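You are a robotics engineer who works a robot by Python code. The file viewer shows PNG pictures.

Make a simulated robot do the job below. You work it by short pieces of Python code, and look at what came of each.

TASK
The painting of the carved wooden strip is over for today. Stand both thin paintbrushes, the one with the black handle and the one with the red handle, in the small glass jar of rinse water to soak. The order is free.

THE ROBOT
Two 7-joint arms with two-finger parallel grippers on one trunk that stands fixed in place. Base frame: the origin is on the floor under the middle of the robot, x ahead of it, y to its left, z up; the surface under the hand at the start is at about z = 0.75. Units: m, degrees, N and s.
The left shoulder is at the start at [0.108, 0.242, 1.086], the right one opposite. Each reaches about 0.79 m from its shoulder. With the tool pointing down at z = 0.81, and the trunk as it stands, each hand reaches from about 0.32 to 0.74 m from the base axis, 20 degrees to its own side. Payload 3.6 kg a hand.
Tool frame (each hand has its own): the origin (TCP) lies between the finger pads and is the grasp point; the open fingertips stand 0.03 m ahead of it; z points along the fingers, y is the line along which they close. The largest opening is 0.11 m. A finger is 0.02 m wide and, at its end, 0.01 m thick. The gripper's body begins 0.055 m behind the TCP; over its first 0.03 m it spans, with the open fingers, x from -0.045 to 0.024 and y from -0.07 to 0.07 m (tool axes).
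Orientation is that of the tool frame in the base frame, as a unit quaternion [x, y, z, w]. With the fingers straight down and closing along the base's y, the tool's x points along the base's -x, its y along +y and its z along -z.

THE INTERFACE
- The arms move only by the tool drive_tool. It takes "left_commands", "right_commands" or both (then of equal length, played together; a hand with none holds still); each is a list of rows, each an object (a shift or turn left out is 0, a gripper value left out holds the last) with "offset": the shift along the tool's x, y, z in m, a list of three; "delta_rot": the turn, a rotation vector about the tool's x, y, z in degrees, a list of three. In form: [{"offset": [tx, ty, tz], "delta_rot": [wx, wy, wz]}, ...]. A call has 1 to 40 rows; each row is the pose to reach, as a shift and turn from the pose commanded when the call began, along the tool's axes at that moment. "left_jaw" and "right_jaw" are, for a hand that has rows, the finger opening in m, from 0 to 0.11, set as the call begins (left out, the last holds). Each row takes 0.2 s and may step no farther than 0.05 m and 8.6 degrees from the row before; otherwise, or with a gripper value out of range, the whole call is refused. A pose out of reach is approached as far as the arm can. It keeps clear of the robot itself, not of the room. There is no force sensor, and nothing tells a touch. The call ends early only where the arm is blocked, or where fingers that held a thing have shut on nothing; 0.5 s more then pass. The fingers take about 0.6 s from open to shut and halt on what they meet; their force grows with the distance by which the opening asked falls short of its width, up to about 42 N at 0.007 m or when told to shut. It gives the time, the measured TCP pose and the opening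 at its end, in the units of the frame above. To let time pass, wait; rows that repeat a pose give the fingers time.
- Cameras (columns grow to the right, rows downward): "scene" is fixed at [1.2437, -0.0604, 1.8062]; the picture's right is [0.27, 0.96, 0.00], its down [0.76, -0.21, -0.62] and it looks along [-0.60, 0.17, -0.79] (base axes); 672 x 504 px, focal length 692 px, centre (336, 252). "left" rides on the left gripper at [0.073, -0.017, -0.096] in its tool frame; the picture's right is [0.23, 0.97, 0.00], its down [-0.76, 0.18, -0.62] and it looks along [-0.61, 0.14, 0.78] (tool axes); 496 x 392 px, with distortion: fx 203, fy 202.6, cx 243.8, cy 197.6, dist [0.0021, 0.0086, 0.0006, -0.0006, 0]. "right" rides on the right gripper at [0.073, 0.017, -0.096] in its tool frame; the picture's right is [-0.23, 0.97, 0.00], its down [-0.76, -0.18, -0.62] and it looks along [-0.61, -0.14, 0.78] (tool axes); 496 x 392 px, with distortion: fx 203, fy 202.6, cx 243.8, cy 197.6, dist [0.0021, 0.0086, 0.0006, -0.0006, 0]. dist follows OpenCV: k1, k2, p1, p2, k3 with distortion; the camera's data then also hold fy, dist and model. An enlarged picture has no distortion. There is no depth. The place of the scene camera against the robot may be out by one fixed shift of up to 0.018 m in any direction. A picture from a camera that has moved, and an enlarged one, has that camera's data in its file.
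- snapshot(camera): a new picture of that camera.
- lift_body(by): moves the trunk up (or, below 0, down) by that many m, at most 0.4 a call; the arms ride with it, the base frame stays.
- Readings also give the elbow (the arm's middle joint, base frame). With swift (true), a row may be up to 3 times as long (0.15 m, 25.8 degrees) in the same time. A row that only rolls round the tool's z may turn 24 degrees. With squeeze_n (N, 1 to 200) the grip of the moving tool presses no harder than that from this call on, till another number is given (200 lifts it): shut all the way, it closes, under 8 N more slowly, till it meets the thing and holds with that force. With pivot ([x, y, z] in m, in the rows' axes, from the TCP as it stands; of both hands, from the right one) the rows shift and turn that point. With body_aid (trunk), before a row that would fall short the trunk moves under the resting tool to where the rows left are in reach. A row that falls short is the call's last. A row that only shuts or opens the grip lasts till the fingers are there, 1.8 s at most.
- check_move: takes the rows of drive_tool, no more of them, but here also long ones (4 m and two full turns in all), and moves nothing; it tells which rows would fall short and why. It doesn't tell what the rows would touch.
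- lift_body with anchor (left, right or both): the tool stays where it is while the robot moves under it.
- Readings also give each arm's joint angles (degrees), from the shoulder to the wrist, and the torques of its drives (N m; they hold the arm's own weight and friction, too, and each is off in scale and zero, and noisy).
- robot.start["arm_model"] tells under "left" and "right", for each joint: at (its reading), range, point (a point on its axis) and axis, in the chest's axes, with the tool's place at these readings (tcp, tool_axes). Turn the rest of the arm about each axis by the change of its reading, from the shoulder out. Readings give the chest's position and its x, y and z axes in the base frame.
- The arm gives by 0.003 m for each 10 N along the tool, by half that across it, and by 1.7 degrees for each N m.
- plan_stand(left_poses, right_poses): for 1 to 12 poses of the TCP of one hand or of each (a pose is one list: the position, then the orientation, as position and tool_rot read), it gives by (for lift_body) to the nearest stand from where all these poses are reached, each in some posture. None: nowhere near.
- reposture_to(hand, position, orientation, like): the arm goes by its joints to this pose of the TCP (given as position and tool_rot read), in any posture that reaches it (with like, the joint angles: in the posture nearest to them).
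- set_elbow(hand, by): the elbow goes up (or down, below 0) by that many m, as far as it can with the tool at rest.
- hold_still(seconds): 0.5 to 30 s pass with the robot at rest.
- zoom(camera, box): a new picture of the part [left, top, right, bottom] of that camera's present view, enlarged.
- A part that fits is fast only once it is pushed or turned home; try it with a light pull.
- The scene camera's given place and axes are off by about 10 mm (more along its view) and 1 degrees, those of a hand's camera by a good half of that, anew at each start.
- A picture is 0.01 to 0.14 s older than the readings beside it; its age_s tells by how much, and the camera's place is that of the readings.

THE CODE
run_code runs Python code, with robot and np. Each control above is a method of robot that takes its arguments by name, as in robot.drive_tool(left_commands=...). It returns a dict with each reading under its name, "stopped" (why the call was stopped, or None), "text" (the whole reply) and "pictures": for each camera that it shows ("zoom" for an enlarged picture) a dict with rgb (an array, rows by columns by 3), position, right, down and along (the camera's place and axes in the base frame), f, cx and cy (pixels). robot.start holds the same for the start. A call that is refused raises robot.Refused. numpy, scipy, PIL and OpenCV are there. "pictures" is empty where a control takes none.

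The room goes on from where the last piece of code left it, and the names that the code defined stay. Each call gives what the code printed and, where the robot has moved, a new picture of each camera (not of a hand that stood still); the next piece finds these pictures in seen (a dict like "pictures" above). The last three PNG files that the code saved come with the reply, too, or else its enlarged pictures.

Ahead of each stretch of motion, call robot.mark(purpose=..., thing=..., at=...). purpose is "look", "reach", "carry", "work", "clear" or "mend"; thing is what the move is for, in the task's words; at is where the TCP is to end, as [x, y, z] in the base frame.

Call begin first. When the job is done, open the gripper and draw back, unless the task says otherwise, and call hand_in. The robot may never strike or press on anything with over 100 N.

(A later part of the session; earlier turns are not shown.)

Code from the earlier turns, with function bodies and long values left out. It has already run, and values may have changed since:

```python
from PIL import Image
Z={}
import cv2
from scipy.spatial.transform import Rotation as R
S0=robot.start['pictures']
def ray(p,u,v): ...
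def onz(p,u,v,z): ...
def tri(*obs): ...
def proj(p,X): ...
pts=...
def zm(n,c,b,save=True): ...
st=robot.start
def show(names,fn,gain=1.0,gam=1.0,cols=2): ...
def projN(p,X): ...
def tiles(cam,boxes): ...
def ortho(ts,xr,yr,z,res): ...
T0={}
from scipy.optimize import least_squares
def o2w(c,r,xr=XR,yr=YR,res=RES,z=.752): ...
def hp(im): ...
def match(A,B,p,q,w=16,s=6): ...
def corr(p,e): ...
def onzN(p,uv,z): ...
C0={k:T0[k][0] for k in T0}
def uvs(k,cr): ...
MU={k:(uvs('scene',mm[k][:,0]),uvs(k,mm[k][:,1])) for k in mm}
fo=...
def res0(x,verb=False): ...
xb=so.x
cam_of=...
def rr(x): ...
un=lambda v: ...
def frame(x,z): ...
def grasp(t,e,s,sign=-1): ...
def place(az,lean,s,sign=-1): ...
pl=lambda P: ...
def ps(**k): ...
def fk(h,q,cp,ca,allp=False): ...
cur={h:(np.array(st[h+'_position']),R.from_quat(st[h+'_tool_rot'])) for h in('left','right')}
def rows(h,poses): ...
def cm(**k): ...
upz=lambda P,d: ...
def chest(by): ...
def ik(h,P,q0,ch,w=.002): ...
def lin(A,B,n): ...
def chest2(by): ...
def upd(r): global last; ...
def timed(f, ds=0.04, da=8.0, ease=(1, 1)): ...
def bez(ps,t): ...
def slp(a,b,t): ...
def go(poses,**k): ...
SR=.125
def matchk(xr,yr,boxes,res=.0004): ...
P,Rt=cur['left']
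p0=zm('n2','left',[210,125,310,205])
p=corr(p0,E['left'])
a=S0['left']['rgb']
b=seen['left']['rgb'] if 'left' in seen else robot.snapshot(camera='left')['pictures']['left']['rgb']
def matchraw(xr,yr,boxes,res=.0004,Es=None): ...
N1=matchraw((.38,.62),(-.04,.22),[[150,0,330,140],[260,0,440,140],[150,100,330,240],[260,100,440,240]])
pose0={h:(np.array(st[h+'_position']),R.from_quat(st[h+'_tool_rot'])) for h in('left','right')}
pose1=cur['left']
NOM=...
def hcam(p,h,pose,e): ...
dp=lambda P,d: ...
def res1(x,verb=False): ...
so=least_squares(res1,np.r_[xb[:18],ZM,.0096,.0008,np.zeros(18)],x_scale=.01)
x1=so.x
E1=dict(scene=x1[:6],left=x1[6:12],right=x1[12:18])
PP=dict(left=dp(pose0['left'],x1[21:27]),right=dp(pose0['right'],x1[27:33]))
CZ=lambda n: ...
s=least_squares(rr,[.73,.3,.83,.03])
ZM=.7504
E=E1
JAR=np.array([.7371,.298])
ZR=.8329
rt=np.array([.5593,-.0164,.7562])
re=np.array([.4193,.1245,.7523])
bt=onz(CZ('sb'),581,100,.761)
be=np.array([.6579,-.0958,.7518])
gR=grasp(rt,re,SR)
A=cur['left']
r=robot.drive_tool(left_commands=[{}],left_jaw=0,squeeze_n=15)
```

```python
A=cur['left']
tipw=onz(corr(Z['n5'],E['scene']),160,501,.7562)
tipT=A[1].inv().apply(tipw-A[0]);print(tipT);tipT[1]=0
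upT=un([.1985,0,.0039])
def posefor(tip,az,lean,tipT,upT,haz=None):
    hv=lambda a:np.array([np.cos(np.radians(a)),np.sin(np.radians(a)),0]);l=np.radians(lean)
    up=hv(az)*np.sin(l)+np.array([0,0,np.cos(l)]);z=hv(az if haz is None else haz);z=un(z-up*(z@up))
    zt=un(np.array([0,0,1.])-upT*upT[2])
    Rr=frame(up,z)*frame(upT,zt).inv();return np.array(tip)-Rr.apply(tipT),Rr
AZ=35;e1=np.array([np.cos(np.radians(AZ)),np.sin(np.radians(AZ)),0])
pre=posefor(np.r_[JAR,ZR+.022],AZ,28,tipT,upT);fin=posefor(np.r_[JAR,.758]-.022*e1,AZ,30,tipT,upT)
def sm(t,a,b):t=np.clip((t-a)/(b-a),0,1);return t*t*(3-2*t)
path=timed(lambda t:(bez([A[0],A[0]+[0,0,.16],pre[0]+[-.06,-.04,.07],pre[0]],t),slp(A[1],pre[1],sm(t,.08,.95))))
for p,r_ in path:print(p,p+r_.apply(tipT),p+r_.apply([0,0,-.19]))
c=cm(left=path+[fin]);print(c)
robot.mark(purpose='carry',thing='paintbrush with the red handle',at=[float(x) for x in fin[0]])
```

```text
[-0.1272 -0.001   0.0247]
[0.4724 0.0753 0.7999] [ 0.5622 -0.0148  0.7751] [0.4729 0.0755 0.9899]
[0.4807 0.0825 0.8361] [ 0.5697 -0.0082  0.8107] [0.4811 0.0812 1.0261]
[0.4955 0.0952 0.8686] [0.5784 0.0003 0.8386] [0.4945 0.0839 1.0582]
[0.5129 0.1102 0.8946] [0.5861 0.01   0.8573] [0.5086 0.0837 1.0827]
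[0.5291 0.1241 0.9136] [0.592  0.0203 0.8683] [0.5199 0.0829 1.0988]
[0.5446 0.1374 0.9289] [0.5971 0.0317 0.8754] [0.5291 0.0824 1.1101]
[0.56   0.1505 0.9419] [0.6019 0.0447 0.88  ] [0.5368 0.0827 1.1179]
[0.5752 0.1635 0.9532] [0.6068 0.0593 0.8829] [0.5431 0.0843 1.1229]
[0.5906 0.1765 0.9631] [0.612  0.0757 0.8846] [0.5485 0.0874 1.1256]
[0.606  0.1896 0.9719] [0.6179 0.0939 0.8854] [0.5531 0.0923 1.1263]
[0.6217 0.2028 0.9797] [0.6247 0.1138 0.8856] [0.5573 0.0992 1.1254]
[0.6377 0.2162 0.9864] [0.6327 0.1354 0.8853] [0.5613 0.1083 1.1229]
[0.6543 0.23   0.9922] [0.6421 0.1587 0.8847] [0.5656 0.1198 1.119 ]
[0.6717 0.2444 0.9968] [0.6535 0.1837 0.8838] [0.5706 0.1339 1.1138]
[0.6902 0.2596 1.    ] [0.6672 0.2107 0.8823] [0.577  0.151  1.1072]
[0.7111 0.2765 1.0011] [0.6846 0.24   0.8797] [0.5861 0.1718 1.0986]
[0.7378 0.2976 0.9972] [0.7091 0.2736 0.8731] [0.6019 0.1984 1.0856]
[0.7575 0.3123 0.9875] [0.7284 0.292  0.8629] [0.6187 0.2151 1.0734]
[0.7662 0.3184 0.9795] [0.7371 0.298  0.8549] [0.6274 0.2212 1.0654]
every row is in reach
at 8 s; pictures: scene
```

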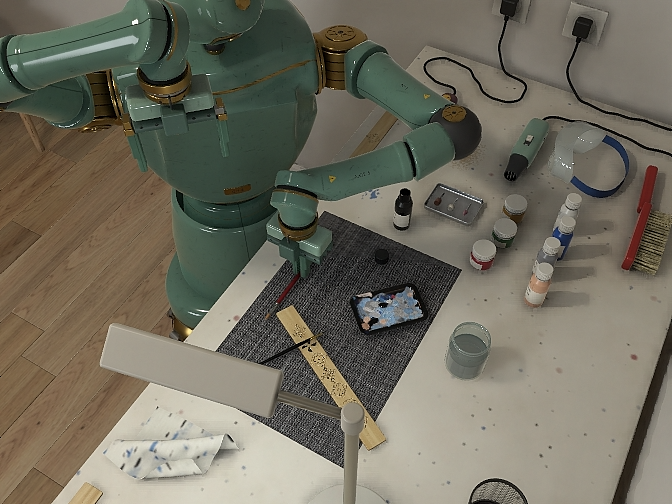

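```python
go(path)
cam_of['n6']='scene';zm('n6','scene',[420,270,580,400]);P,Rt=cur['left']
print(proj(CZ('n6'),P+Rt.apply(tipT)),proj(CZ('n6'),P+Rt.apply(tipT+upT*.1985)),proj(CZ('n6'),np.r_[JAR,ZR]))
```

```text
time_s: 12.6
left_position: [0.768, 0.3186, 0.976]
left_tool_rot: [0.814, 0.256, 0.498, -0.159]
left_grip_width: 0.0055
left_joint angles: [119.1, 38.0, -85.5, 84.9, 66.1, -106.1, -68.2]
left_joint torques: [17.72, -0.87, 6.31, 0.61, -0.78, -0.23, -0.18]
left_elbow: [0.4168, 0.4102, 1.0182]
right_position: [0.4669, -0.0901, 1.1162]
right_tool_rot: [0.003, 1.0, 0.0, -0.001]
right_grip_width: 0.1101
right_joint angles: [160.2, 22.7, -92.6, 86.7, -97.1, 136.8, -161.2]
right_joint torques: [11.98, 0.18, 4.84, -3.76, 0.09, -0.05, -0.01]
right_elbow: [0.3561, -0.336, 1.2035]
left joints allow a turn about the tool's z of: [110.0, -320.0]
trunk travel left (down, up): [-0.104, 0.659]
chest position: [0.1364, -0.002, 0.9879]
chest axes: [[0.926, 0.0, -0.3774], [0.0, 1.0, -0.0001], [0.3774, 0.0001, 0.926]]
stopped None err [ 0.0018  0.0002 -0.0035] [0.1015 0.2415 0.0525]
[234.9523 243.0169] [537.5169 126.6169] [225.9911 263.8523]
at 13 s; pictures: scene, left, n6.png
```

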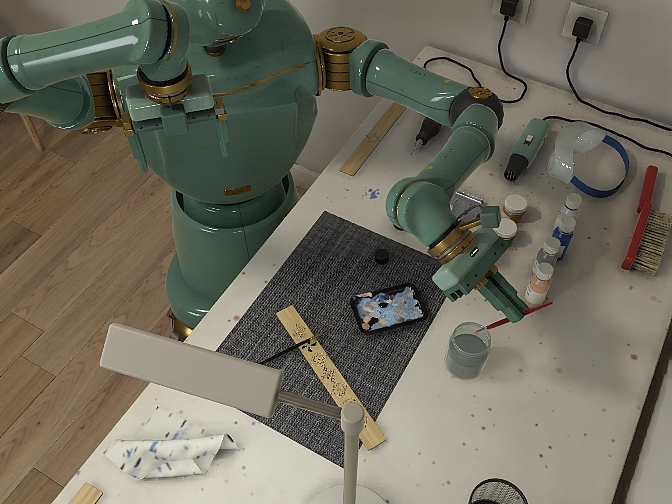

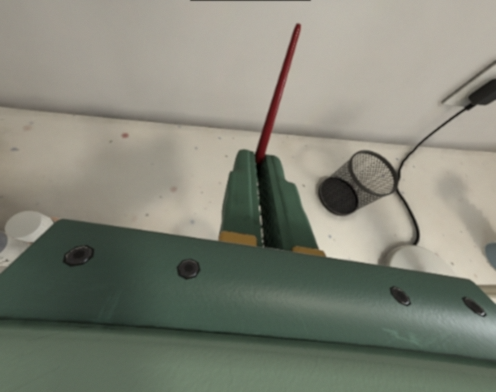

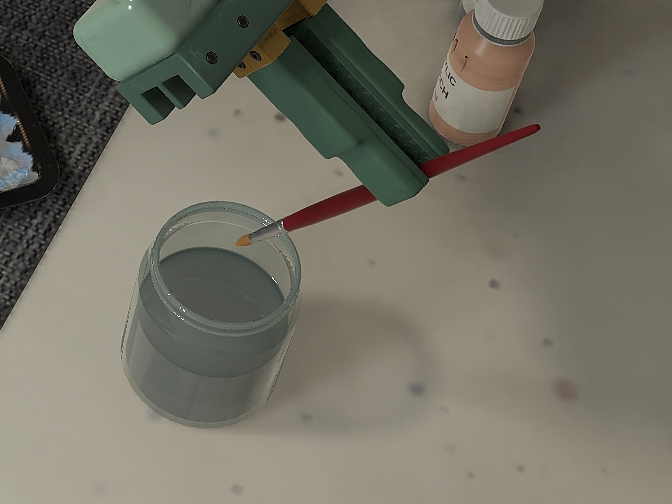

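```python
A=cur['left'];fin=posefor(np.r_[JAR,.757]-.022*e1,AZ,30,tipT,upT)
path=timed(lambda t:(A[0]+(fin[0]-A[0])*t,slp(A[1],fin[1],t)),ds=.02)
robot.mark(purpose='carry',thing='paintbrush with the red handle',at=[float(x) for x in fin[0]])
go(path)
zm('n6','scene',[420,280,560,390]);P,Rt=cur['left'];print(P+Rt.apply(tipT))
print(proj(CZ('n6'),P+Rt.apply(tipT)),proj(CZ('n6'),P+Rt.apply(tipT+upT*.1985)))
zm('n7','right',[385,130,495,220]);
```

```text
time_s: 15.1
left_position: [0.7512, 0.3073, 0.8842]
left_tool_rot: [0.82, 0.259, 0.488, -0.15]
left_grip_width: 0.0055
left_joint angles: [110.2, 40.0, -88.1, 91.6, 60.3, -105.3, -58.8]
left_joint torques: [17.42, 0.86, 6.72, 1.32, -0.78, -0.34, -0.16]
left_elbow: [0.4109, 0.4179, 0.9763]
right_position: [0.4669, -0.0901, 1.1162]
right_tool_rot: [0.003, 1.0, 0.0, -0.001]
right_grip_width: 0.1101
right_joint angles: [160.2, 22.7, -92.6, 86.7, -97.1, 136.8, -161.2]
right_joint torques: [12.38, 0.5, 4.77, -3.78, 0.08, -0.06, 0.0]
right_elbow: [0.3561, -0.336, 1.2035]
left joints allow a turn about the tool's z of: [120.0, -320.0]
trunk travel left (down, up): [-0.104, 0.659]
chest position: [0.1364, -0.0019, 0.9879]
chest axes: [[0.926, 0.0, -0.3774], [0.0, 1.0, -0.0001], [0.3774, 0.0001, 0.926]]
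stopped None err [-0.0005 -0.0009  0.0039] [-0.1652 -0.4423 -0.172 ]
[0.7195 0.2842 0.7607]
[170.7541 335.2446] [498.4019 233.9429]
at 15 s; pictures: scene, left, n6.png, n7.png
```

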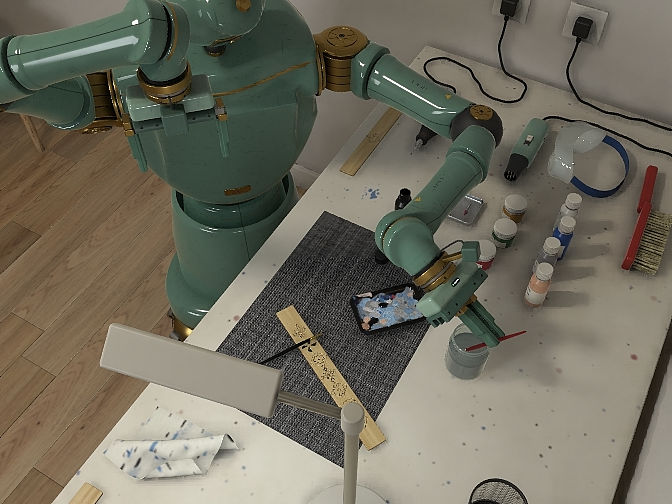

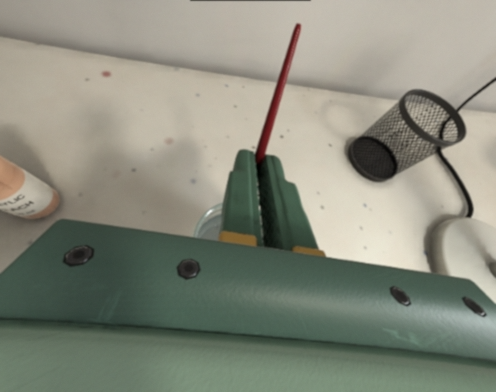

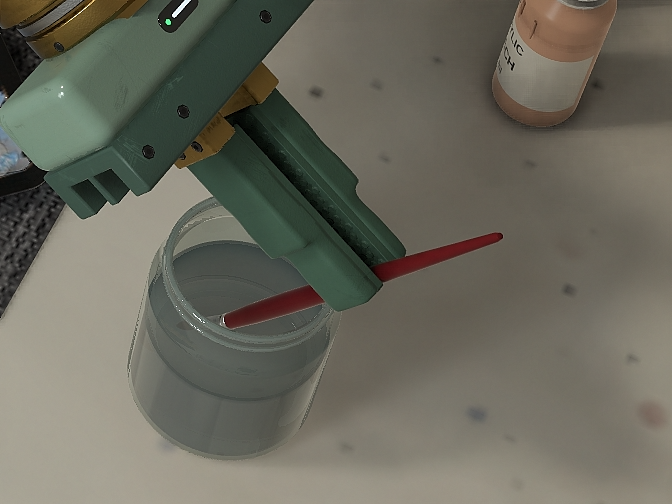

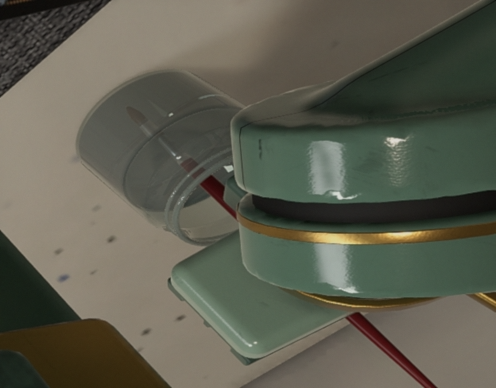

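```python
A=cur['left'];B=(A[0]+[0,0,-.005]-.0012*e1,A[1])
go([B])
robot.mark(purpose='clear',thing='paintbrush with the red handle',at=[float(x) for x in B[0]])
r=robot.drive_tool(left_commands=[{}],left_jaw=.028);upd(r)
zm('n6','scene',[420,280,560,390]);zm('n7','right',[385,130,495,220]);
```

```text
time_s: 15.6
left_position: [0.7511, 0.3078, 0.88]
left_tool_rot: [0.82, 0.258, 0.489, -0.15]
left_grip_width: 0.0055
left_joint angles: [109.8, 40.0, -88.3, 91.7, 59.9, -105.2, -58.4]
left_joint torques: [17.58, 0.07, 6.64, 1.02, -0.86, -0.26, -0.16]
left_elbow: [0.4103, 0.4161, 0.973]
right_position: [0.467, -0.0901, 1.1161]
right_tool_rot: [0.003, 1.0, 0.0, -0.001]
right_grip_width: 0.1101
right_joint angles: [160.2, 22.7, -92.6, 86.7, -97.1, 136.8, -161.2]
right_joint torques: [12.6, 0.6, 4.87, -3.79, 0.08, -0.03, 0.0]
right_elbow: [0.3561, -0.336, 1.2035]
left joints allow a turn about the tool's z of: [120.0, -320.0]
trunk travel left (down, up): [-0.104, 0.659]
chest position: [0.1365, -0.0019, 0.9879]
chest axes: [[0.926, 0.0, -0.3775], [0.0, 1.0, -0.0001], [0.3775, 0.0001, 0.926]]
stopped None err [0.0009 0.0012 0.0008] [ 0.0856 -0.0767 -0.1111]
time_s: 16.2
left_position: [0.7501, 0.3077, 0.8803]
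left_tool_rot: [0.82, 0.258, 0.489, -0.15]
left_grip_width: 0.0276
left_joint angles: [109.8, 39.9, -88.2, 91.8, 60.1, -105.4, -58.3]
left_joint torques: [17.23, 0.05, 6.77, 1.12, -0.77, -0.34, -0.19]
left_elbow: [0.4103, 0.4161, 0.973]
right_position: [0.4669, -0.0901, 1.1162]
right_tool_rot: [0.003, 1.0, 0.0, -0.001]
right_grip_width: 0.1101
right_joint angles: [160.2, 22.7, -92.6, 86.7, -97.1, 136.8, -161.2]
right_joint torques: [12.28, 0.7, 4.91, -3.76, 0.09, -0.05, -0.02]
right_elbow: [0.3561, -0.336, 1.2035]
left joints allow a turn about the tool's z of: [120.0, -320.0]
trunk travel left (down, up): [-0.104, 0.659]
chest position: [0.1364, -0.0019, 0.9879]
chest axes: [[0.926, 0.0, -0.3774], [0.0, 1.0, -0.0001], [0.3774, 0.0001, 0.926]]
at 16 s; pictures: scene, left, n6.png, n7.png
```

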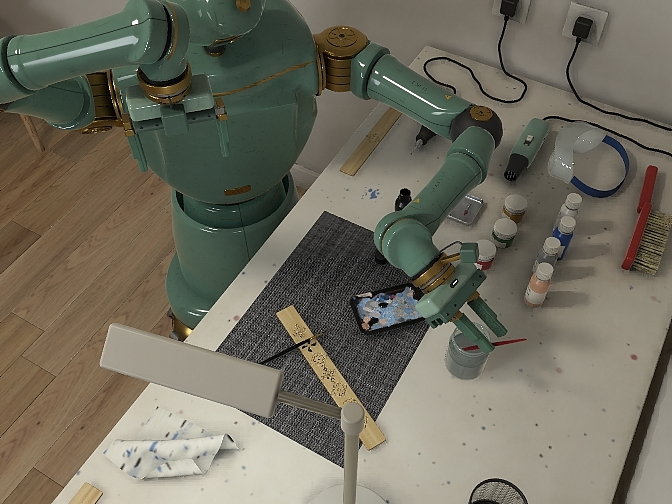

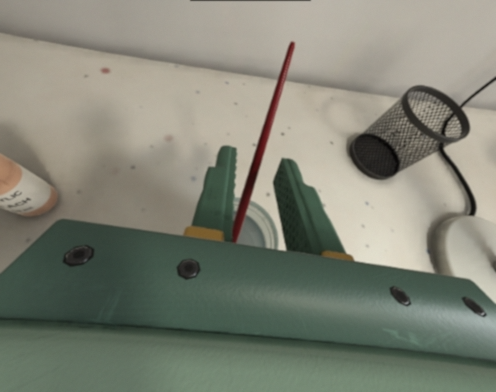

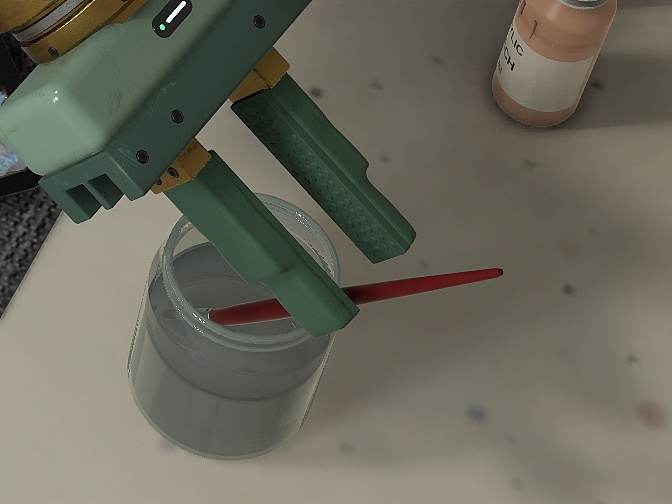

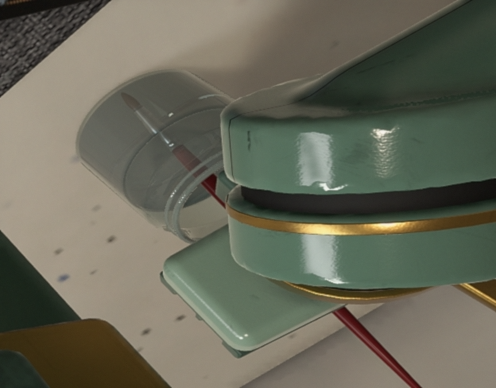

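```python
SB=.122;gB=grasp(bt,be,SB);gB=upz(gB,.0003);A=cur['left'];B=upz(gB,.03);print(gB[0],np.linalg.norm(bt-be))
back=A[1].apply([0,0,-1])
path=timed(lambda t:(bez([A[0],A[0]+back*.13,B[0]+[0,.03,.10],B[0]],t),slp(A[1],B[1],sm(t,.08,.95))))
for p,r_ in path:print(p,p+r_.apply([0,0,.03]),p+r_.apply([0,0,-.19]),p+r_.apply([.09,-.017,-.1]))
tipB=np.array([-SB,0,.0205]);upB=un([.185,0,.0092])
print(len(path),cm(left=path+[gB,upz(gB,.1),posefor(np.r_[JAR,ZR+.022],15,25,tipB,upB),posefor(np.r_[JAR,.757]-.02*e1,15,25,tipB,upB)]))
q=np.array(last['left_joint angles']);ch=(last['chest position'],last['chest axes'])
for P in path+[gB]:q,e=ik('left',P,q,ch,.02);print(np.round(q),round(e,1))
```

```text
[ 0.644  -0.0346  0.7812] 0.18483755592224838
[0.7365 0.2966 0.889 ] [0.7582 0.3115 0.8747] [0.5989 0.2019 0.9796] [0.6894 0.2856 1.0157]
[0.7132 0.2678 0.9019] [0.7351 0.2822 0.8873] [0.5746 0.1767 0.9947] [0.6684 0.2572 1.0295]
[0.6971 0.2384 0.9087] [0.7194 0.2509 0.8928] [0.5563 0.1597 1.0091] [0.6606 0.2286 1.0389]
[0.6875 0.2158 0.9113] [0.7098 0.2262 0.8941] [0.5465 0.1498 1.0201] [0.6596 0.2057 1.0436]
[0.6804 0.1959 0.9122] [0.7024 0.2043 0.8936] [0.5411 0.1422 1.0297] [0.6612 0.1845 1.0459]
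[0.6747 0.1773 0.912 ] [0.6961 0.1839 0.8921] [0.5391 0.1354 1.0383] [0.6641 0.1636 1.0465]
[0.6699 0.1597 0.911 ] [0.6905 0.1646 0.8897] [0.54   0.1287 1.0461] [0.6676 0.1427 1.0455]
[0.6658 0.1426 0.9093] [0.6852 0.1459 0.8866] [0.5434 0.1217 1.0531] [0.6714 0.1216 1.0431]
[0.6623 0.126  0.9069] [0.6801 0.1279 0.8829] [0.549  0.1138 1.059 ] [0.6751 0.1    1.0394]
[0.6591 0.1096 0.9039] [0.6753 0.1103 0.8786] [0.5565 0.1049 1.0637] [0.6785 0.0779 1.0343]
[0.6563 0.0933 0.9002] [0.6706 0.0931 0.8738] [0.5657 0.0946 1.0672] [0.6815 0.0553 1.0279]
[0.6538 0.0771 0.8957] [0.666  0.0762 0.8683] [0.5763 0.0828 1.069 ] [0.6837 0.0323 1.0201]
[0.6516 0.0608 0.8902] [0.6616 0.0594 0.862 ] [0.5879 0.0692 1.0691] [0.6852 0.0088 1.0109]
[0.6496 0.0442 0.8836] [0.6573 0.0427 0.8547] [0.6004 0.0535 1.0669] [ 0.6859 -0.0152  1.0001]
[0.6478 0.027  0.8754] [0.6532 0.0256 0.8459] [0.6134 0.0356 1.0621] [ 0.6855 -0.0398  0.9872]
[0.6462 0.0087 0.8644] [0.6493 0.0077 0.8345] [0.6266 0.0147 1.0533] [ 0.6842 -0.0656  0.9713]
[ 0.6448 -0.0133  0.8461] [ 0.6455 -0.0136  0.8161] [ 0.6398 -0.0114  1.036 ] [ 0.6818 -0.0948  0.9479]
[ 0.6441 -0.0294  0.8239] [ 0.6441 -0.0294  0.7939] [ 0.6441 -0.0294  1.0139] [ 0.6806 -0.1134  0.9239]
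[ 0.644  -0.0346  0.8112] [ 0.644  -0.0346  0.7812] [ 0.644  -0.0346  1.0012] [ 0.6805 -0.1186  0.9112]
19 every row is in reach
[ 110.   41.  -88.   96.   63. -110.  -56.] 0.0
[ 112.   40.  -87.  101.   69. -118.  -51.] 0.0
[ 114.   39.  -87.  105.   75. -120.  -54.] 0.0
[ 115.   38.  -86.  107.   78. -119.  -60.] 0.0
[ 115.   37.  -85.  108.   82. -117.  -67.] 0.0
[ 116.   36.  -84.  107.   85. -116.  -74.] 0.0
[ 116.   34.  -82.  106.   89. -114.  -82.] 0.0
[ 116.   33.  -81.  105.   92. -113.  -89.] 0.0
[ 115.   31.  -80.  102.   96. -112.  -97.] 0.0
[ 115.   28.  -79.  100.  100. -112. -104.] 0.0
[ 115.   26.  -78.   96.  104. -113. -111.] 0.0
[ 114.   23.  -77.   92.  108. -114. -118.] 0.0
[ 114.   20.  -76.   87.  112. -115. -125.] 0.0
[ 113.   16.  -76.   82.  116. -118. -132.] 0.0
[ 113.   12.  -76.   76.  120. -120. -139.] 0.0
[ 112.    7.  -75.   69.  123. -123. -145.] 0.0
[ 111.    0.  -75.   60.  124. -126. -153.] 0.0
[ 109.   -3.  -75.   55.  122. -124. -157.] 0.0
[ 107.   -4.  -76.   54.  120. -123. -158.] 0.0
[ 104.   -4.  -76.   54.  116. -119. -160.] 0.0
at 16 s; pictures: scene
```

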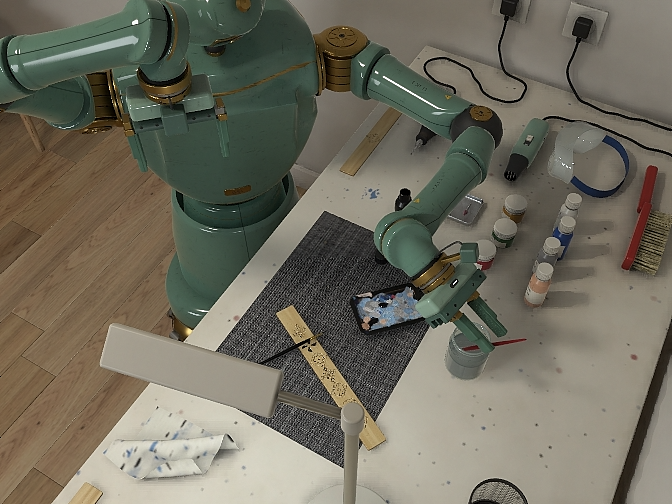

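```python
robot.mark(purpose='reach',thing='paintbrush with the black handle',at=[float(x) for x in gB[0]])
go(path)
```

```text
time_s: 20.4
left_position: [0.6441, -0.0367, 0.8109]
left_tool_rot: [0.783, -0.622, -0.003, 0.001]
left_grip_width: 0.0276
left_joint angles: [107.1, -5.6, -75.5, 51.7, 119.4, -122.7, -158.8]
left_joint torques: [18.67, 0.1, 4.75, 2.57, -0.08, 0.09, -0.14]
left_elbow: [0.4621, 0.1821, 0.964]
right_position: [0.467, -0.0903, 1.1162]
right_tool_rot: [0.003, 1.0, 0.0, -0.001]
right_grip_width: 0.1101
right_joint angles: [159.6, 22.8, -92.5, 87.0, -97.1, 136.4, -160.8]
right_joint torques: [11.99, 0.99, 5.13, -3.59, 0.11, -0.06, 0.0]
right_elbow: [0.3535, -0.336, 1.2031]
left joints allow a turn about the tool's z of: [20.0, -350.0]
trunk travel left (down, up): [-0.104, 0.659]
chest position: [0.1358, 0.0002, 0.9908]
chest axes: [[0.9275, 0.0001, -0.3739], [0.0, 1.0, 0.0001], [0.3739, -0.0001, 0.9275]]
stopped None err [ 0.0001 -0.0021 -0.0003] [0.125  0.3401 0.3017]
at 20 s; pictures: scene, left
```

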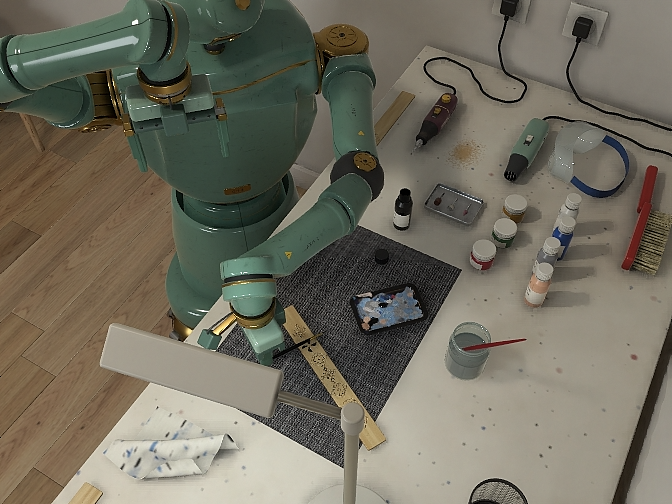

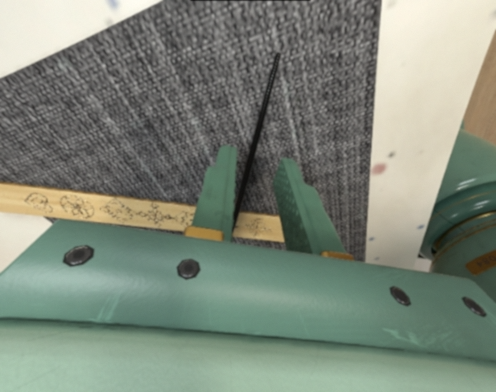

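```python
N2=matchraw((.5,.85),(-.14,.08),[[40,40,220,180],[160,60,340,200],[230,60,410,200],[230,120,410,260],[60,100,240,240]])
pose2=cur['left']
def r2(d):
    dd=(onzN(corr(C0['scene'],E['scene']),N2[1],ZM)-onzN(hcam(N2[0],'left',dp(pose2,d),E['left']),N2[2],ZM))[:,:2]
    return np.r_[dd.ravel()/.0003,d/[.003,.003,.003,.003,.003,.003]]
s2=least_squares(r2,np.zeros(6),x_scale=.01);P2=dp(pose2,s2.x);print(len(N2[1]),s2.x,s2.fun.std(),P2[0],'gap',P2[0][2]-.03-ZM)
p=hcam(zm('n8','left',[160,40,360,240]),'left',P2,E['left']);print(proj(p,be),proj(p,[.628,.033,.7585]))
zm('n6','scene',[420,280,560,390]);
```

```text
193 [ 0.0004 -0.0008 -0.0004 -0.0005 -0.0007 -0.002 ] 0.12804745574401524 [ 0.6445 -0.0375  0.8105] gap 0.03009181132028771
[285.259   28.5067] [199.295 347.526]
at 20 s; pictures: m.png, n8.png, n6.png
```

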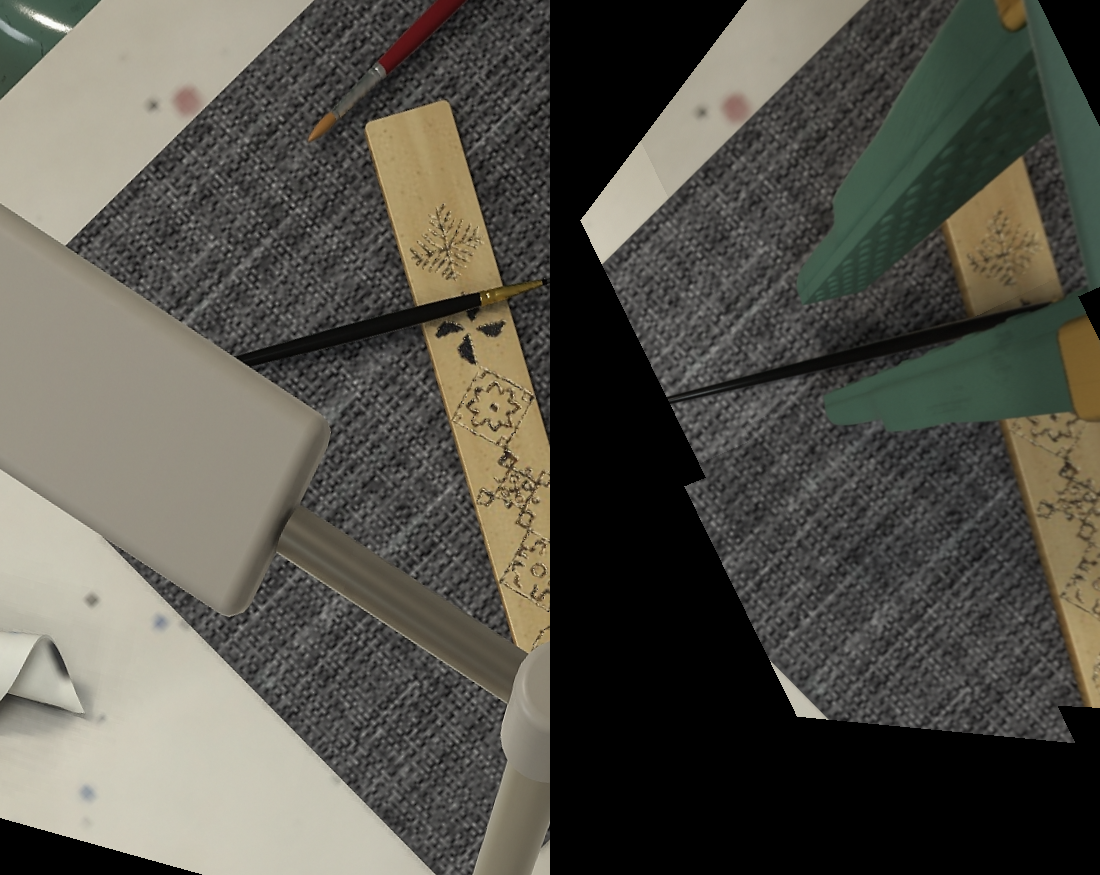

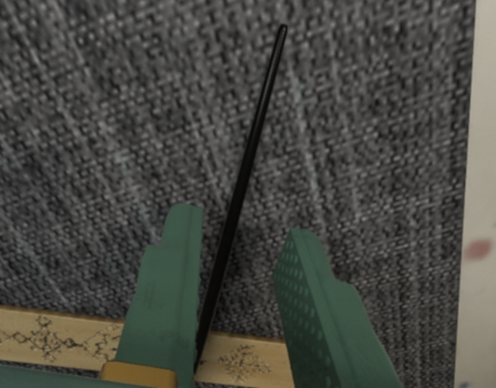

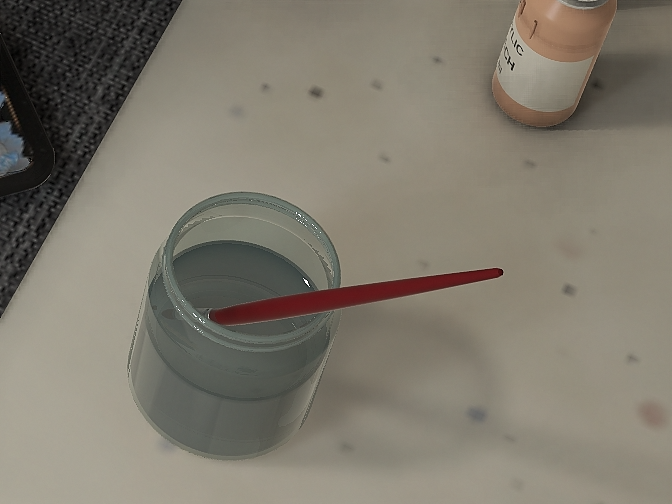

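```python
Z['redrest']=Z['n6'];cam_of['redrest']='scene'
cur['left']=P2;A=P2;SB=.124;gB=upz(grasp(bt,be,SB),.0002)
robot.mark(purpose='reach',thing='paintbrush with the black handle',at=[float(x) for x in gB[0]])
go([(A[0]+(gB[0]-A[0])*t,gB[1]) for t in(.45,.85,1)])
r=robot.drive_tool(left_commands=[{}],left_jaw=0,squeeze_n=15);upd(r)
zm('n4','left',[190,30,350,220]);zm('n5','scene',[240,300,350,390]);show(['n4'],'n4.png',1.2,.65,1)
```

```text
time_s: 21.3
left_position: [0.6447, -0.0371, 0.7804]
left_tool_rot: [0.781, -0.625, 0.003, 0.0]
left_grip_width: 0.0276
left_joint angles: [103.7, -5.0, -75.6, 52.8, 114.5, -119.2, -161.2]
left_joint torques: [18.69, -0.24, 4.85, 2.49, 0.07, 0.04, -0.18]
left_elbow: [0.4589, 0.1878, 0.9491]
right_position: [0.4669, -0.0903, 1.1162]
right_tool_rot: [0.003, 1.0, 0.0, -0.001]
right_grip_width: 0.1101
right_joint angles: [159.6, 22.8, -92.5, 87.0, -97.1, 136.3, -160.8]
right_joint torques: [12.42, 0.41, 4.99, -3.61, 0.09, -0.05, -0.01]
right_elbow: [0.3535, -0.336, 1.2031]
left joints allow a turn about the tool's z of: [10.0, -360.0]
trunk travel left (down, up): [-0.104, 0.659]
chest position: [0.1357, 0.0002, 0.9908]
chest axes: [[0.9275, 0.0, -0.3738], [0.0, 1.0, 0.0001], [0.3738, -0.0001, 0.9275]]
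stopped None err [ 0.0002 -0.0006 -0.0007] [-0.2145 -0.2685 -0.1099]
time_s: 23.9
left_position: [0.6447, -0.0375, 0.7804]
left_tool_rot: [0.781, -0.624, -0.001, 0.001]
left_grip_width: 0.0045
left_joint angles: [103.7, -5.4, -75.5, 52.1, 114.8, -119.5, -161.3]
left_joint torques: [18.76, -0.46, 4.91, 2.72, 0.07, 0.01, -0.19]
left_elbow: [0.4585, 0.1828, 0.9448]
right_position: [0.467, -0.0903, 1.1161]
right_tool_rot: [0.003, 1.0, 0.0, -0.001]
right_grip_width: 0.1101
right_joint angles: [159.5, 22.8, -92.5, 87.0, -97.1, 136.3, -160.8]
right_joint torques: [12.46, 0.39, 4.9, -3.83, 0.11, 0.0, -0.04]
right_elbow: [0.3535, -0.336, 1.2031]
left joints allow a turn about the tool's z of: [10.0, -360.0]
trunk travel left (down, up): [-0.104, 0.659]
chest position: [0.1358, 0.0002, 0.9907]
chest axes: [[0.9274, 0.0, -0.374], [0.0, 1.0, 0.0001], [0.374, -0.0001, 0.9274]]
at 24 s; pictures: scene, left, n5.png, n4.png
```

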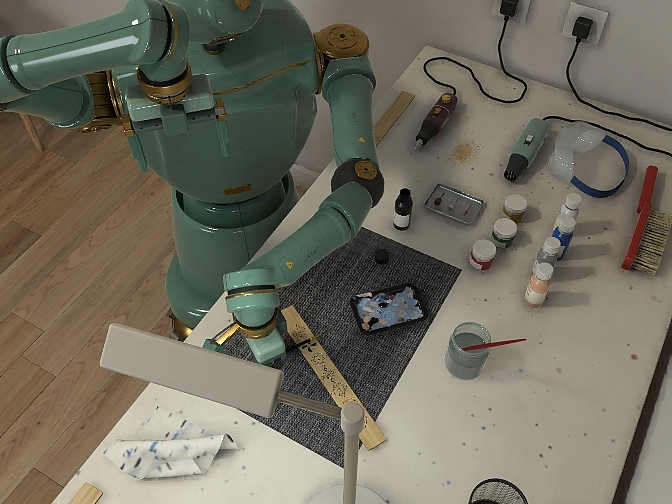

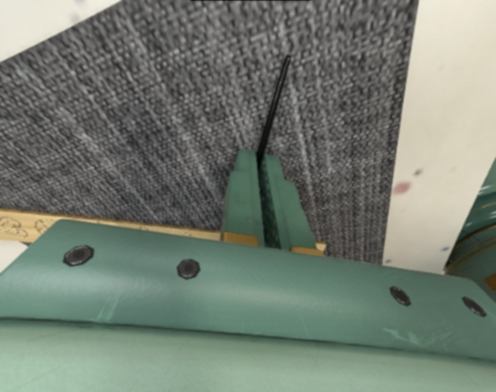

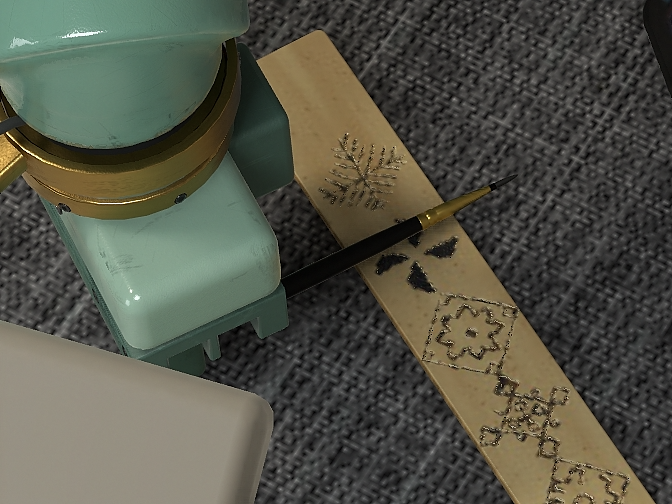

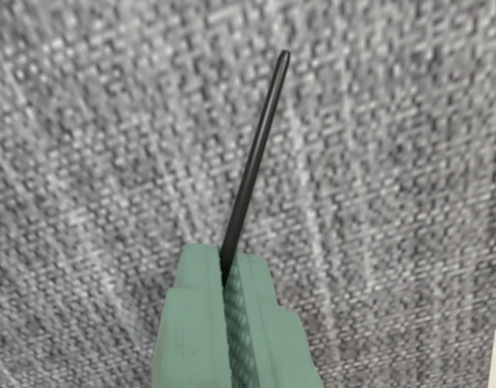

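```python
A=cur['left']
tipw=onz(corr(Z['n5'],E['scene']),514,177,.761);tipB=A[1].inv().apply(tipw-A[0]);print(tipB);tipB[1]=0
hv=lambda a:np.array([np.cos(np.radians(a)),np.sin(np.radians(a)),0])
pr=hcam(Z['n7'],'right',cur['right'],E['right'])
def redl(x):u=hv(x[3])*np.sin(np.radians(x[4]))+[0,0,np.cos(np.radians(x[4]))];return x[:3],u
def r3(x):
    t,u=redl(x)
    return np.r_[proj(CZ('redrest'),t+u*.1985)-[503,272],proj(CZ('redrest'),t+u*.0395)-[210,316],proj(pr,t)-[121,93],proj(pr,t+u*.0395)-[179,152]]
s3=least_squares(r3,[.71,.28,.754,35,35]);print(s3.x,s3.fun,np.linalg.norm(s3.x[:2]-JAR));rT,rU=redl(s3.x)
RP=rT+np.linspace(0,.1985,150)[:,None]*rU
def clear(P,op):
    L=P[1].inv().apply(RP-P[0])
    b=tipB+np.linspace(0,.185,150)[:,None]*upB
    d1=np.linalg.norm(L[:,None]-b[None],axis=2).min()-.0072
    box=lambda lo,hi:np.linalg.norm(np.maximum(np.maximum(np.array(lo)-L,L-np.array(hi)),0),axis=1).min()-.004
    d2=min(box([-.01,-op/2-.013,-.06],[.01,op/2+.013,.03]),box([-.045,-.075,-.12],[.024,.075,-.055]))
    W=P[0]+P[1].apply(b);m=(W[:,2]<ZR+.002)&(W[:,2]>ZR-.015)
    d3=.0285-.0035-np.linalg.norm(W[m,:2]-JAR,axis=1).max() if m.any() else 1
    return np.array([d1,d2,d3])
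J=lambda z:np.r_[JAR,z]
for az in(10,0,-15,-30,-45):
  for off in(.008,.011,.014):
    n=hv(az-90)
    F=posefor(J(.7565)-.02*hv(az)+off*n,az,26.5,tipB,upB)
    print(az,off,clear(F,.005),clear(F,.022)[1])
```

```text
[-0.1237 -0.0008  0.0194]
[ 0.7113  0.279   0.7584 33.6257 35.3227] [ 0.034   0.1216  1.2578 -1.6426  1.9497  3.7203 -3.9301 -3.2073] 0.03205554567739018
10 0.008 [-0.002   0.002   0.0046] -0.004
10 0.011 [-0.0007  0.0049  0.0032] -0.0033243814142274
10 0.014 [0.0006 0.0078 0.0016] -0.0004115817364343938
0 0.008 [-0.0035  0.0078  0.0046] -0.00027257836335654786
0 0.011 [-0.0029  0.0106  0.0032] 0.0025813494326674515
0 0.014 [-0.0022  0.0134  0.0016] 0.005395404952225465
-15 0.008 [-0.0054  0.0153  0.0046] 0.007631874222674402
-15 0.011 [-0.0055  0.018   0.0032] 0.010334801262814554
-15 0.014 [-0.0057  0.0207  0.0016] 0.013037728460621189
-30 0.008 [-0.0071  0.0213  0.0046] 0.01401388672955094
-30 0.011 [-0.0063  0.0238  0.0032] 0.016577045686658267
-30 0.014 [-0.0057  0.0264  0.0016] 0.01914234153384925
-45 0.008 [-0.0055  0.0257  0.0046] 0.018762044895378988
-45 0.011 [-0.0043  0.0281  0.0032] 0.02120239626478482
-45 0.014 [-0.003   0.0306  0.0016] 0.02363953318791884
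at 24 s; pictures: none, as the robot has not moved
```

```python
sR=np.linspace(0,.1985,150);sB=np.linspace(0,.185,150)
radR=np.interp(sR,[0,.008,.04,.06,.1,.1985],[.001,.003,.0033,.0043,.0043,.0015]);radB=np.interp(sB,[0,.012,.036,.06,.1,.185],[.001,.0015,.003,.0033,.0032,.0012])
def clear(P,op):
    L=P[1].inv().apply(RP-P[0]);b=tipB+sB[:,None]*upB
    d1=(np.linalg.norm(L[:,None]-b[None],axis=2)-radR[:,None]-radB[None]).min()
    box=lambda lo,hi:np.linalg.norm(np.maximum(np.maximum(np.array(lo)-L,L-np.array(hi)),0),axis=1).min()-.004
    d2=min(box([-.01,-op/2-.013,-.06],[.01,op/2+.013,.03]),box([-.045,-.075,-.12],[.024,.075,-.055]))
    W=P[0]+P[1].apply(b);m=(W[:,2]<ZR+.002)&(W[:,2]>ZR-.015)
    d3=.0285-.0035-np.linalg.norm(W[m,:2]-JAR,axis=1).max() if m.any() else 1
    return np.array([d1,d2,d3])
for az in(-20,-35,-50):
  for tr in(.003,.006,.01):
   for off in(0,.004,-.004):
    tip=J(.757)-tr*hv(az)+off*hv(az-90);lean=np.degrees(np.arctan((tr+.0215)/.076))
    F=posefor(tip,az,lean,tipB,upB,haz=-20)
    print(az,tr,off,round(lean),clear(F,.005),round(clear(F,.024)[1],4),F[0]+F[1].apply([-.045,0,-.055]))
```

```text
-20 0.003 0 18 [0.0025 0.0132 0.0032] 0.0048 [0.6859 0.3166 0.8523]
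-20 0.003 0.004 18 [0.0036 0.0168 0.0029] 0.0084 [0.6845 0.3129 0.8523]
-20 0.003 -0.004 18 [0.0018 0.0097 0.0029] 0.0013 [0.6873 0.3204 0.8523]
-20 0.006 0 20 [0.0015 0.0128 0.0031] 0.0045 [0.6863 0.3165 0.8541]
-20 0.006 0.004 20 [0.0023 0.0164 0.0028] 0.008 [0.6849 0.3127 0.8541]
-20 0.006 -0.004 20 [0.001  0.0093 0.0028] 0.0009 [0.6876 0.3203 0.8541]
-20 0.01 0 23 [0.0001 0.0123 0.0031] 0.0039 [0.6867 0.3163 0.8562]
-20 0.01 0.004 23 [0.0006 0.0158 0.0028] 0.0074 [0.6854 0.3126 0.8562]
-20 0.01 -0.004 23 [-0.0001  0.0087  0.0028] 0.0003 [0.6881 0.3201 0.8562]
-35 0.003 0 18 [0.0029 0.0211 0.0032] 0.0131 [0.6826 0.3103 0.8514]
-35 0.003 0.004 18 [0.003  0.0244 0.0029] 0.0163 [0.6803 0.307  0.8514]
-35 0.003 -0.004 18 [0.003  0.0178 0.0029] 0.0098 [0.6849 0.3136 0.8514]
-35 0.006 0 20 [0.0017 0.021  0.0031] 0.013 [0.6828 0.3098 0.853 ]
-35 0.006 0.004 20 [0.0016 0.0242 0.0028] 0.0162 [0.6805 0.3066 0.853 ]
-35 0.006 -0.004 20 [0.002  0.0177 0.0028] 0.0097 [0.6851 0.3131 0.853 ]
-35 0.01 0 23 [0.0001 0.0207 0.0031] 0.0128 [0.683  0.3093 0.855 ]
-35 0.01 0.004 23 [-0.0003  0.024   0.0028] 0.016 [0.6807 0.306  0.855 ]
-35 0.01 -0.004 23 [0.0006 0.0175 0.0028] 0.0096 [0.6853 0.3125 0.855 ]
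-50 0.003 0 18 [0.0026 0.0281 0.0032] 0.0205 [0.6779 0.3054 0.8488]
-50 0.003 0.004 18 [0.0018 0.0309 0.0029] 0.0233 [0.6749 0.3028 0.8488]
-50 0.003 -0.004 18 [0.0035 0.0253 0.0029] 0.0177 [0.681  0.308  0.8488]
-50 0.006 0 20 [0.0014 0.0282 0.0031] 0.0207 [0.678  0.3048 0.8501]
-50 0.006 0.004 20 [0.0003 0.031  0.0028] 0.0234 [0.6749 0.3022 0.8501]
-50 0.006 -0.004 20 [0.0024 0.0254 0.0028] 0.0179 [0.681  0.3074 0.8501]
-50 0.01 0 23 [-0.0003  0.0281  0.0031] 0.0208 [0.6779 0.304  0.8516]
-50 0.01 0.004 23 [-0.0015  0.0309  0.0028] 0.0235 [0.6749 0.3014 0.8516]
-50 0.01 -0.004 23 [0.001  0.0254 0.0028] 0.018 [0.681  0.3066 0.8516]
at 24 s; pictures: none, as the robot has not moved
```

```python
AZ2=-35;HZ=-15
def ins(t):
    tip=(1-t)*(J(ZR+.02)+.019*hv(AZ2)+.003*hv(AZ2-90))+t*(J(.757)-.003*hv(AZ2)+.001*hv(AZ2-90))
    return posefor(tip,AZ2,17+1.5*t,tipB,upB,haz=HZ)
for t in np.linspace(0,1,6):print(clear(ins(t),.005))
pre=ins(0);fin=ins(1);A=cur['left']
path=timed(lambda t:(bez([A[0],A[0]+[0,0,.15],pre[0]+[-.03,-.09,.06],pre[0]],t),slp(A[1],pre[1],sm(t,.06,.95))))
for p,r_ in path:print(p,p+r_.apply(tipB),p+r_.apply([0,0,-.19]),p+r_.apply([.09,-.017,-.1]),clear((p,r_),.005)[:2])
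c=cm(left=path+[fin]);print(c)
```

```text
[0.0252 0.0745 1.    ]
[0.0146 0.0636 0.0102]
[0.0048 0.053  0.0083]
[0.0014 0.0426 0.0065]
[0.0021 0.0325 0.0045]
[0.0034 0.0225 0.002 ]
[ 0.6452 -0.0363  0.7997] [0.6178 0.0843 0.7803] [ 0.6457 -0.0362  0.9897] [ 0.6819 -0.1203  0.8996] [0.2151 0.2684]
[ 0.6486 -0.027   0.837 ] [0.6198 0.0928 0.815 ] [ 0.6456 -0.0237  1.027 ] [ 0.6847 -0.1087  0.9391] [0.213  0.2722]
[ 0.655  -0.01    0.8711] [0.6214 0.1065 0.8398] [0.6386 0.0043 1.0599] [ 0.6882 -0.0834  0.9803] [0.2082 0.2649]
[0.6621 0.0091 0.8971] [0.6238 0.1201 0.8539] [0.6283 0.0362 1.0821] [ 0.6904 -0.0533  1.0142] [0.2017 0.2524]
[0.669  0.0276 0.9167] [0.6273 0.132  0.8616] [0.6173 0.0659 1.0955] [ 0.691  -0.0236  1.0403] [0.1946 0.2393]
[0.6759 0.0461 0.9328] [0.6323 0.1428 0.8662] [0.6062 0.0937 1.103 ] [0.6903 0.0059 1.0615] [0.1867 0.2261]
[0.6828 0.0648 0.9465] [0.639  0.1528 0.869 ] [0.5954 0.1197 1.106 ] [0.6884 0.0355 1.0788] [0.178  0.2131]
[0.6898 0.0839 0.9584] [0.6472 0.1624 0.8707] [0.5853 0.1441 1.1052] [0.6858 0.0651 1.0926] [0.1683 0.2003]
[0.6971 0.1036 0.9687] [0.6573 0.1721 0.8717] [0.5763 0.1668 1.1011] [0.6825 0.0946 1.1032] [0.1575 0.1876]
[0.7047 0.1243 0.9776] [0.669  0.1822 0.8725] [0.5688 0.1881 1.094 ] [0.6789 0.1243 1.1107] [0.1451 0.1747]
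[0.7127 0.1462 0.985 ] [0.6827 0.1935 0.873 ] [0.5631 0.2085 1.0843] [0.6754 0.1543 1.1151] [0.131  0.1615]
[0.7214 0.1703 0.9908] [0.6983 0.2068 0.8732] [0.5599 0.2287 1.072 ] [0.6724 0.1853 1.1163] [0.1148 0.1472]
[0.7316 0.1985 0.994 ] [0.7165 0.2243 0.8724] [0.56   0.2508 1.0567] [0.6707 0.2192 1.1134] [0.0943 0.1306]
[0.7441 0.234  0.9914] [0.7369 0.2508 0.8675] [0.5655 0.2793 1.0378] [0.6733 0.2585 1.1044] [0.0642 0.1108]
[0.7526 0.2584 0.9835] [0.7471 0.2733 0.8593] [0.5727 0.302  1.0263] [0.6796 0.2836 1.095 ] [0.0387 0.088 ]
[0.7564 0.2697 0.9771] [0.7509 0.2846 0.8529] [0.5765 0.3133 1.0199] [0.6834 0.2949 1.0886] [0.0252 0.0745]
every row is in reach
at 24 s; pictures: scene
```

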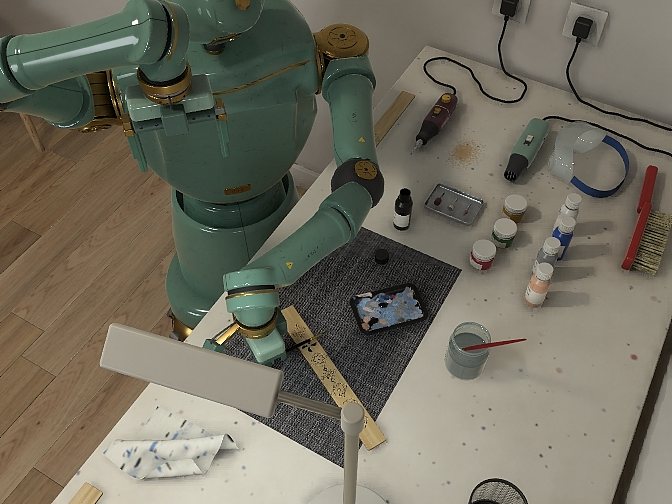

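```python
def ins(t):
    tip=(1-t)*(J(ZR+.02)+.024*hv(AZ2)+.003*hv(AZ2-90))+t*(J(.757)-.002*hv(AZ2)+.001*hv(AZ2-90))
    return posefor(tip,AZ2,16+1.3*t,tipB,upB,haz=HZ)
for t in np.linspace(0,1,6):print(clear(ins(t),.005))
pre=ins(0);fin=ins(1)
path=timed(lambda t:(bez([A[0],A[0]+[0,0,.15],pre[0]+[-.03,-.09,.06],pre[0]],t),slp(A[1],pre[1],sm(t,.06,.95))))
robot.mark(purpose='carry',thing='paintbrush with the black handle',at=[float(x) for x in fin[0]])
go(path)
zm('n6','scene',[420,290,560,400]);P,Rt=cur['left'];print(P+Rt.apply(tipB))
print(proj(CZ('n6'),P+Rt.apply(tipB)),proj(CZ('n6'),P+Rt.apply(tipB+upB*.185)))
pr=hcam(zm('n7','right',[385,130,495,220]),'right',cur['right'],E['right']);print(proj(pr,P+Rt.apply(tipB)),proj(pr,J(ZR)),proj(pr,rT))
```

```text
[0.027  0.0756 1.    ]
[0.0166 0.0646 0.006 ]
[0.0073 0.0538 0.0053]
[0.0039 0.0431 0.0047]
[0.0034 0.0326 0.0039]
[0.0034 0.0222 0.003 ]
time_s: 27.7
left_position: [0.7584, 0.2689, 0.9767]
left_tool_rot: [0.765, -0.132, 0.629, 0.046]
left_grip_width: 0.0045
left_joint angles: [83.6, 48.4, -43.7, 99.8, 51.1, -53.3, -137.9]
left_joint torques: [16.3, 4.1, 6.56, 3.51, -0.26, 0.5, -0.14]
left_elbow: [0.3586, 0.4629, 0.8971]
right_position: [0.4669, -0.0901, 1.1162]
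right_tool_rot: [0.003, 1.0, 0.0, -0.001]
right_grip_width: 0.1101
right_joint angles: [159.6, 22.8, -92.5, 87.0, -97.1, 136.3, -160.8]
right_joint torques: [12.54, -0.13, 4.86, -3.92, 0.1, -0.01, -0.01]
right_elbow: [0.3535, -0.336, 1.2031]
left joints allow a turn about the tool's z of: [120.0, -360.0]
trunk travel left (down, up): [-0.104, 0.659]
chest position: [0.1357, 0.0004, 0.9908]
chest axes: [[0.9275, 0.0, -0.3739], [0.0, 1.0, -0.0001], [0.3739, 0.0001, 0.9275]]
stopped None err [-0.0003  0.0007 -0.0006] [-0.1847 -0.2504 -0.1527]
[0.7553 0.2821 0.8522]
[237.9743 245.3215] [289.985   73.2676]
[219.9928 253.0718] [238.575  198.2381] [122.4146  96.8696]
at 28 s; pictures: scene, left, n6.png, n7.png
```

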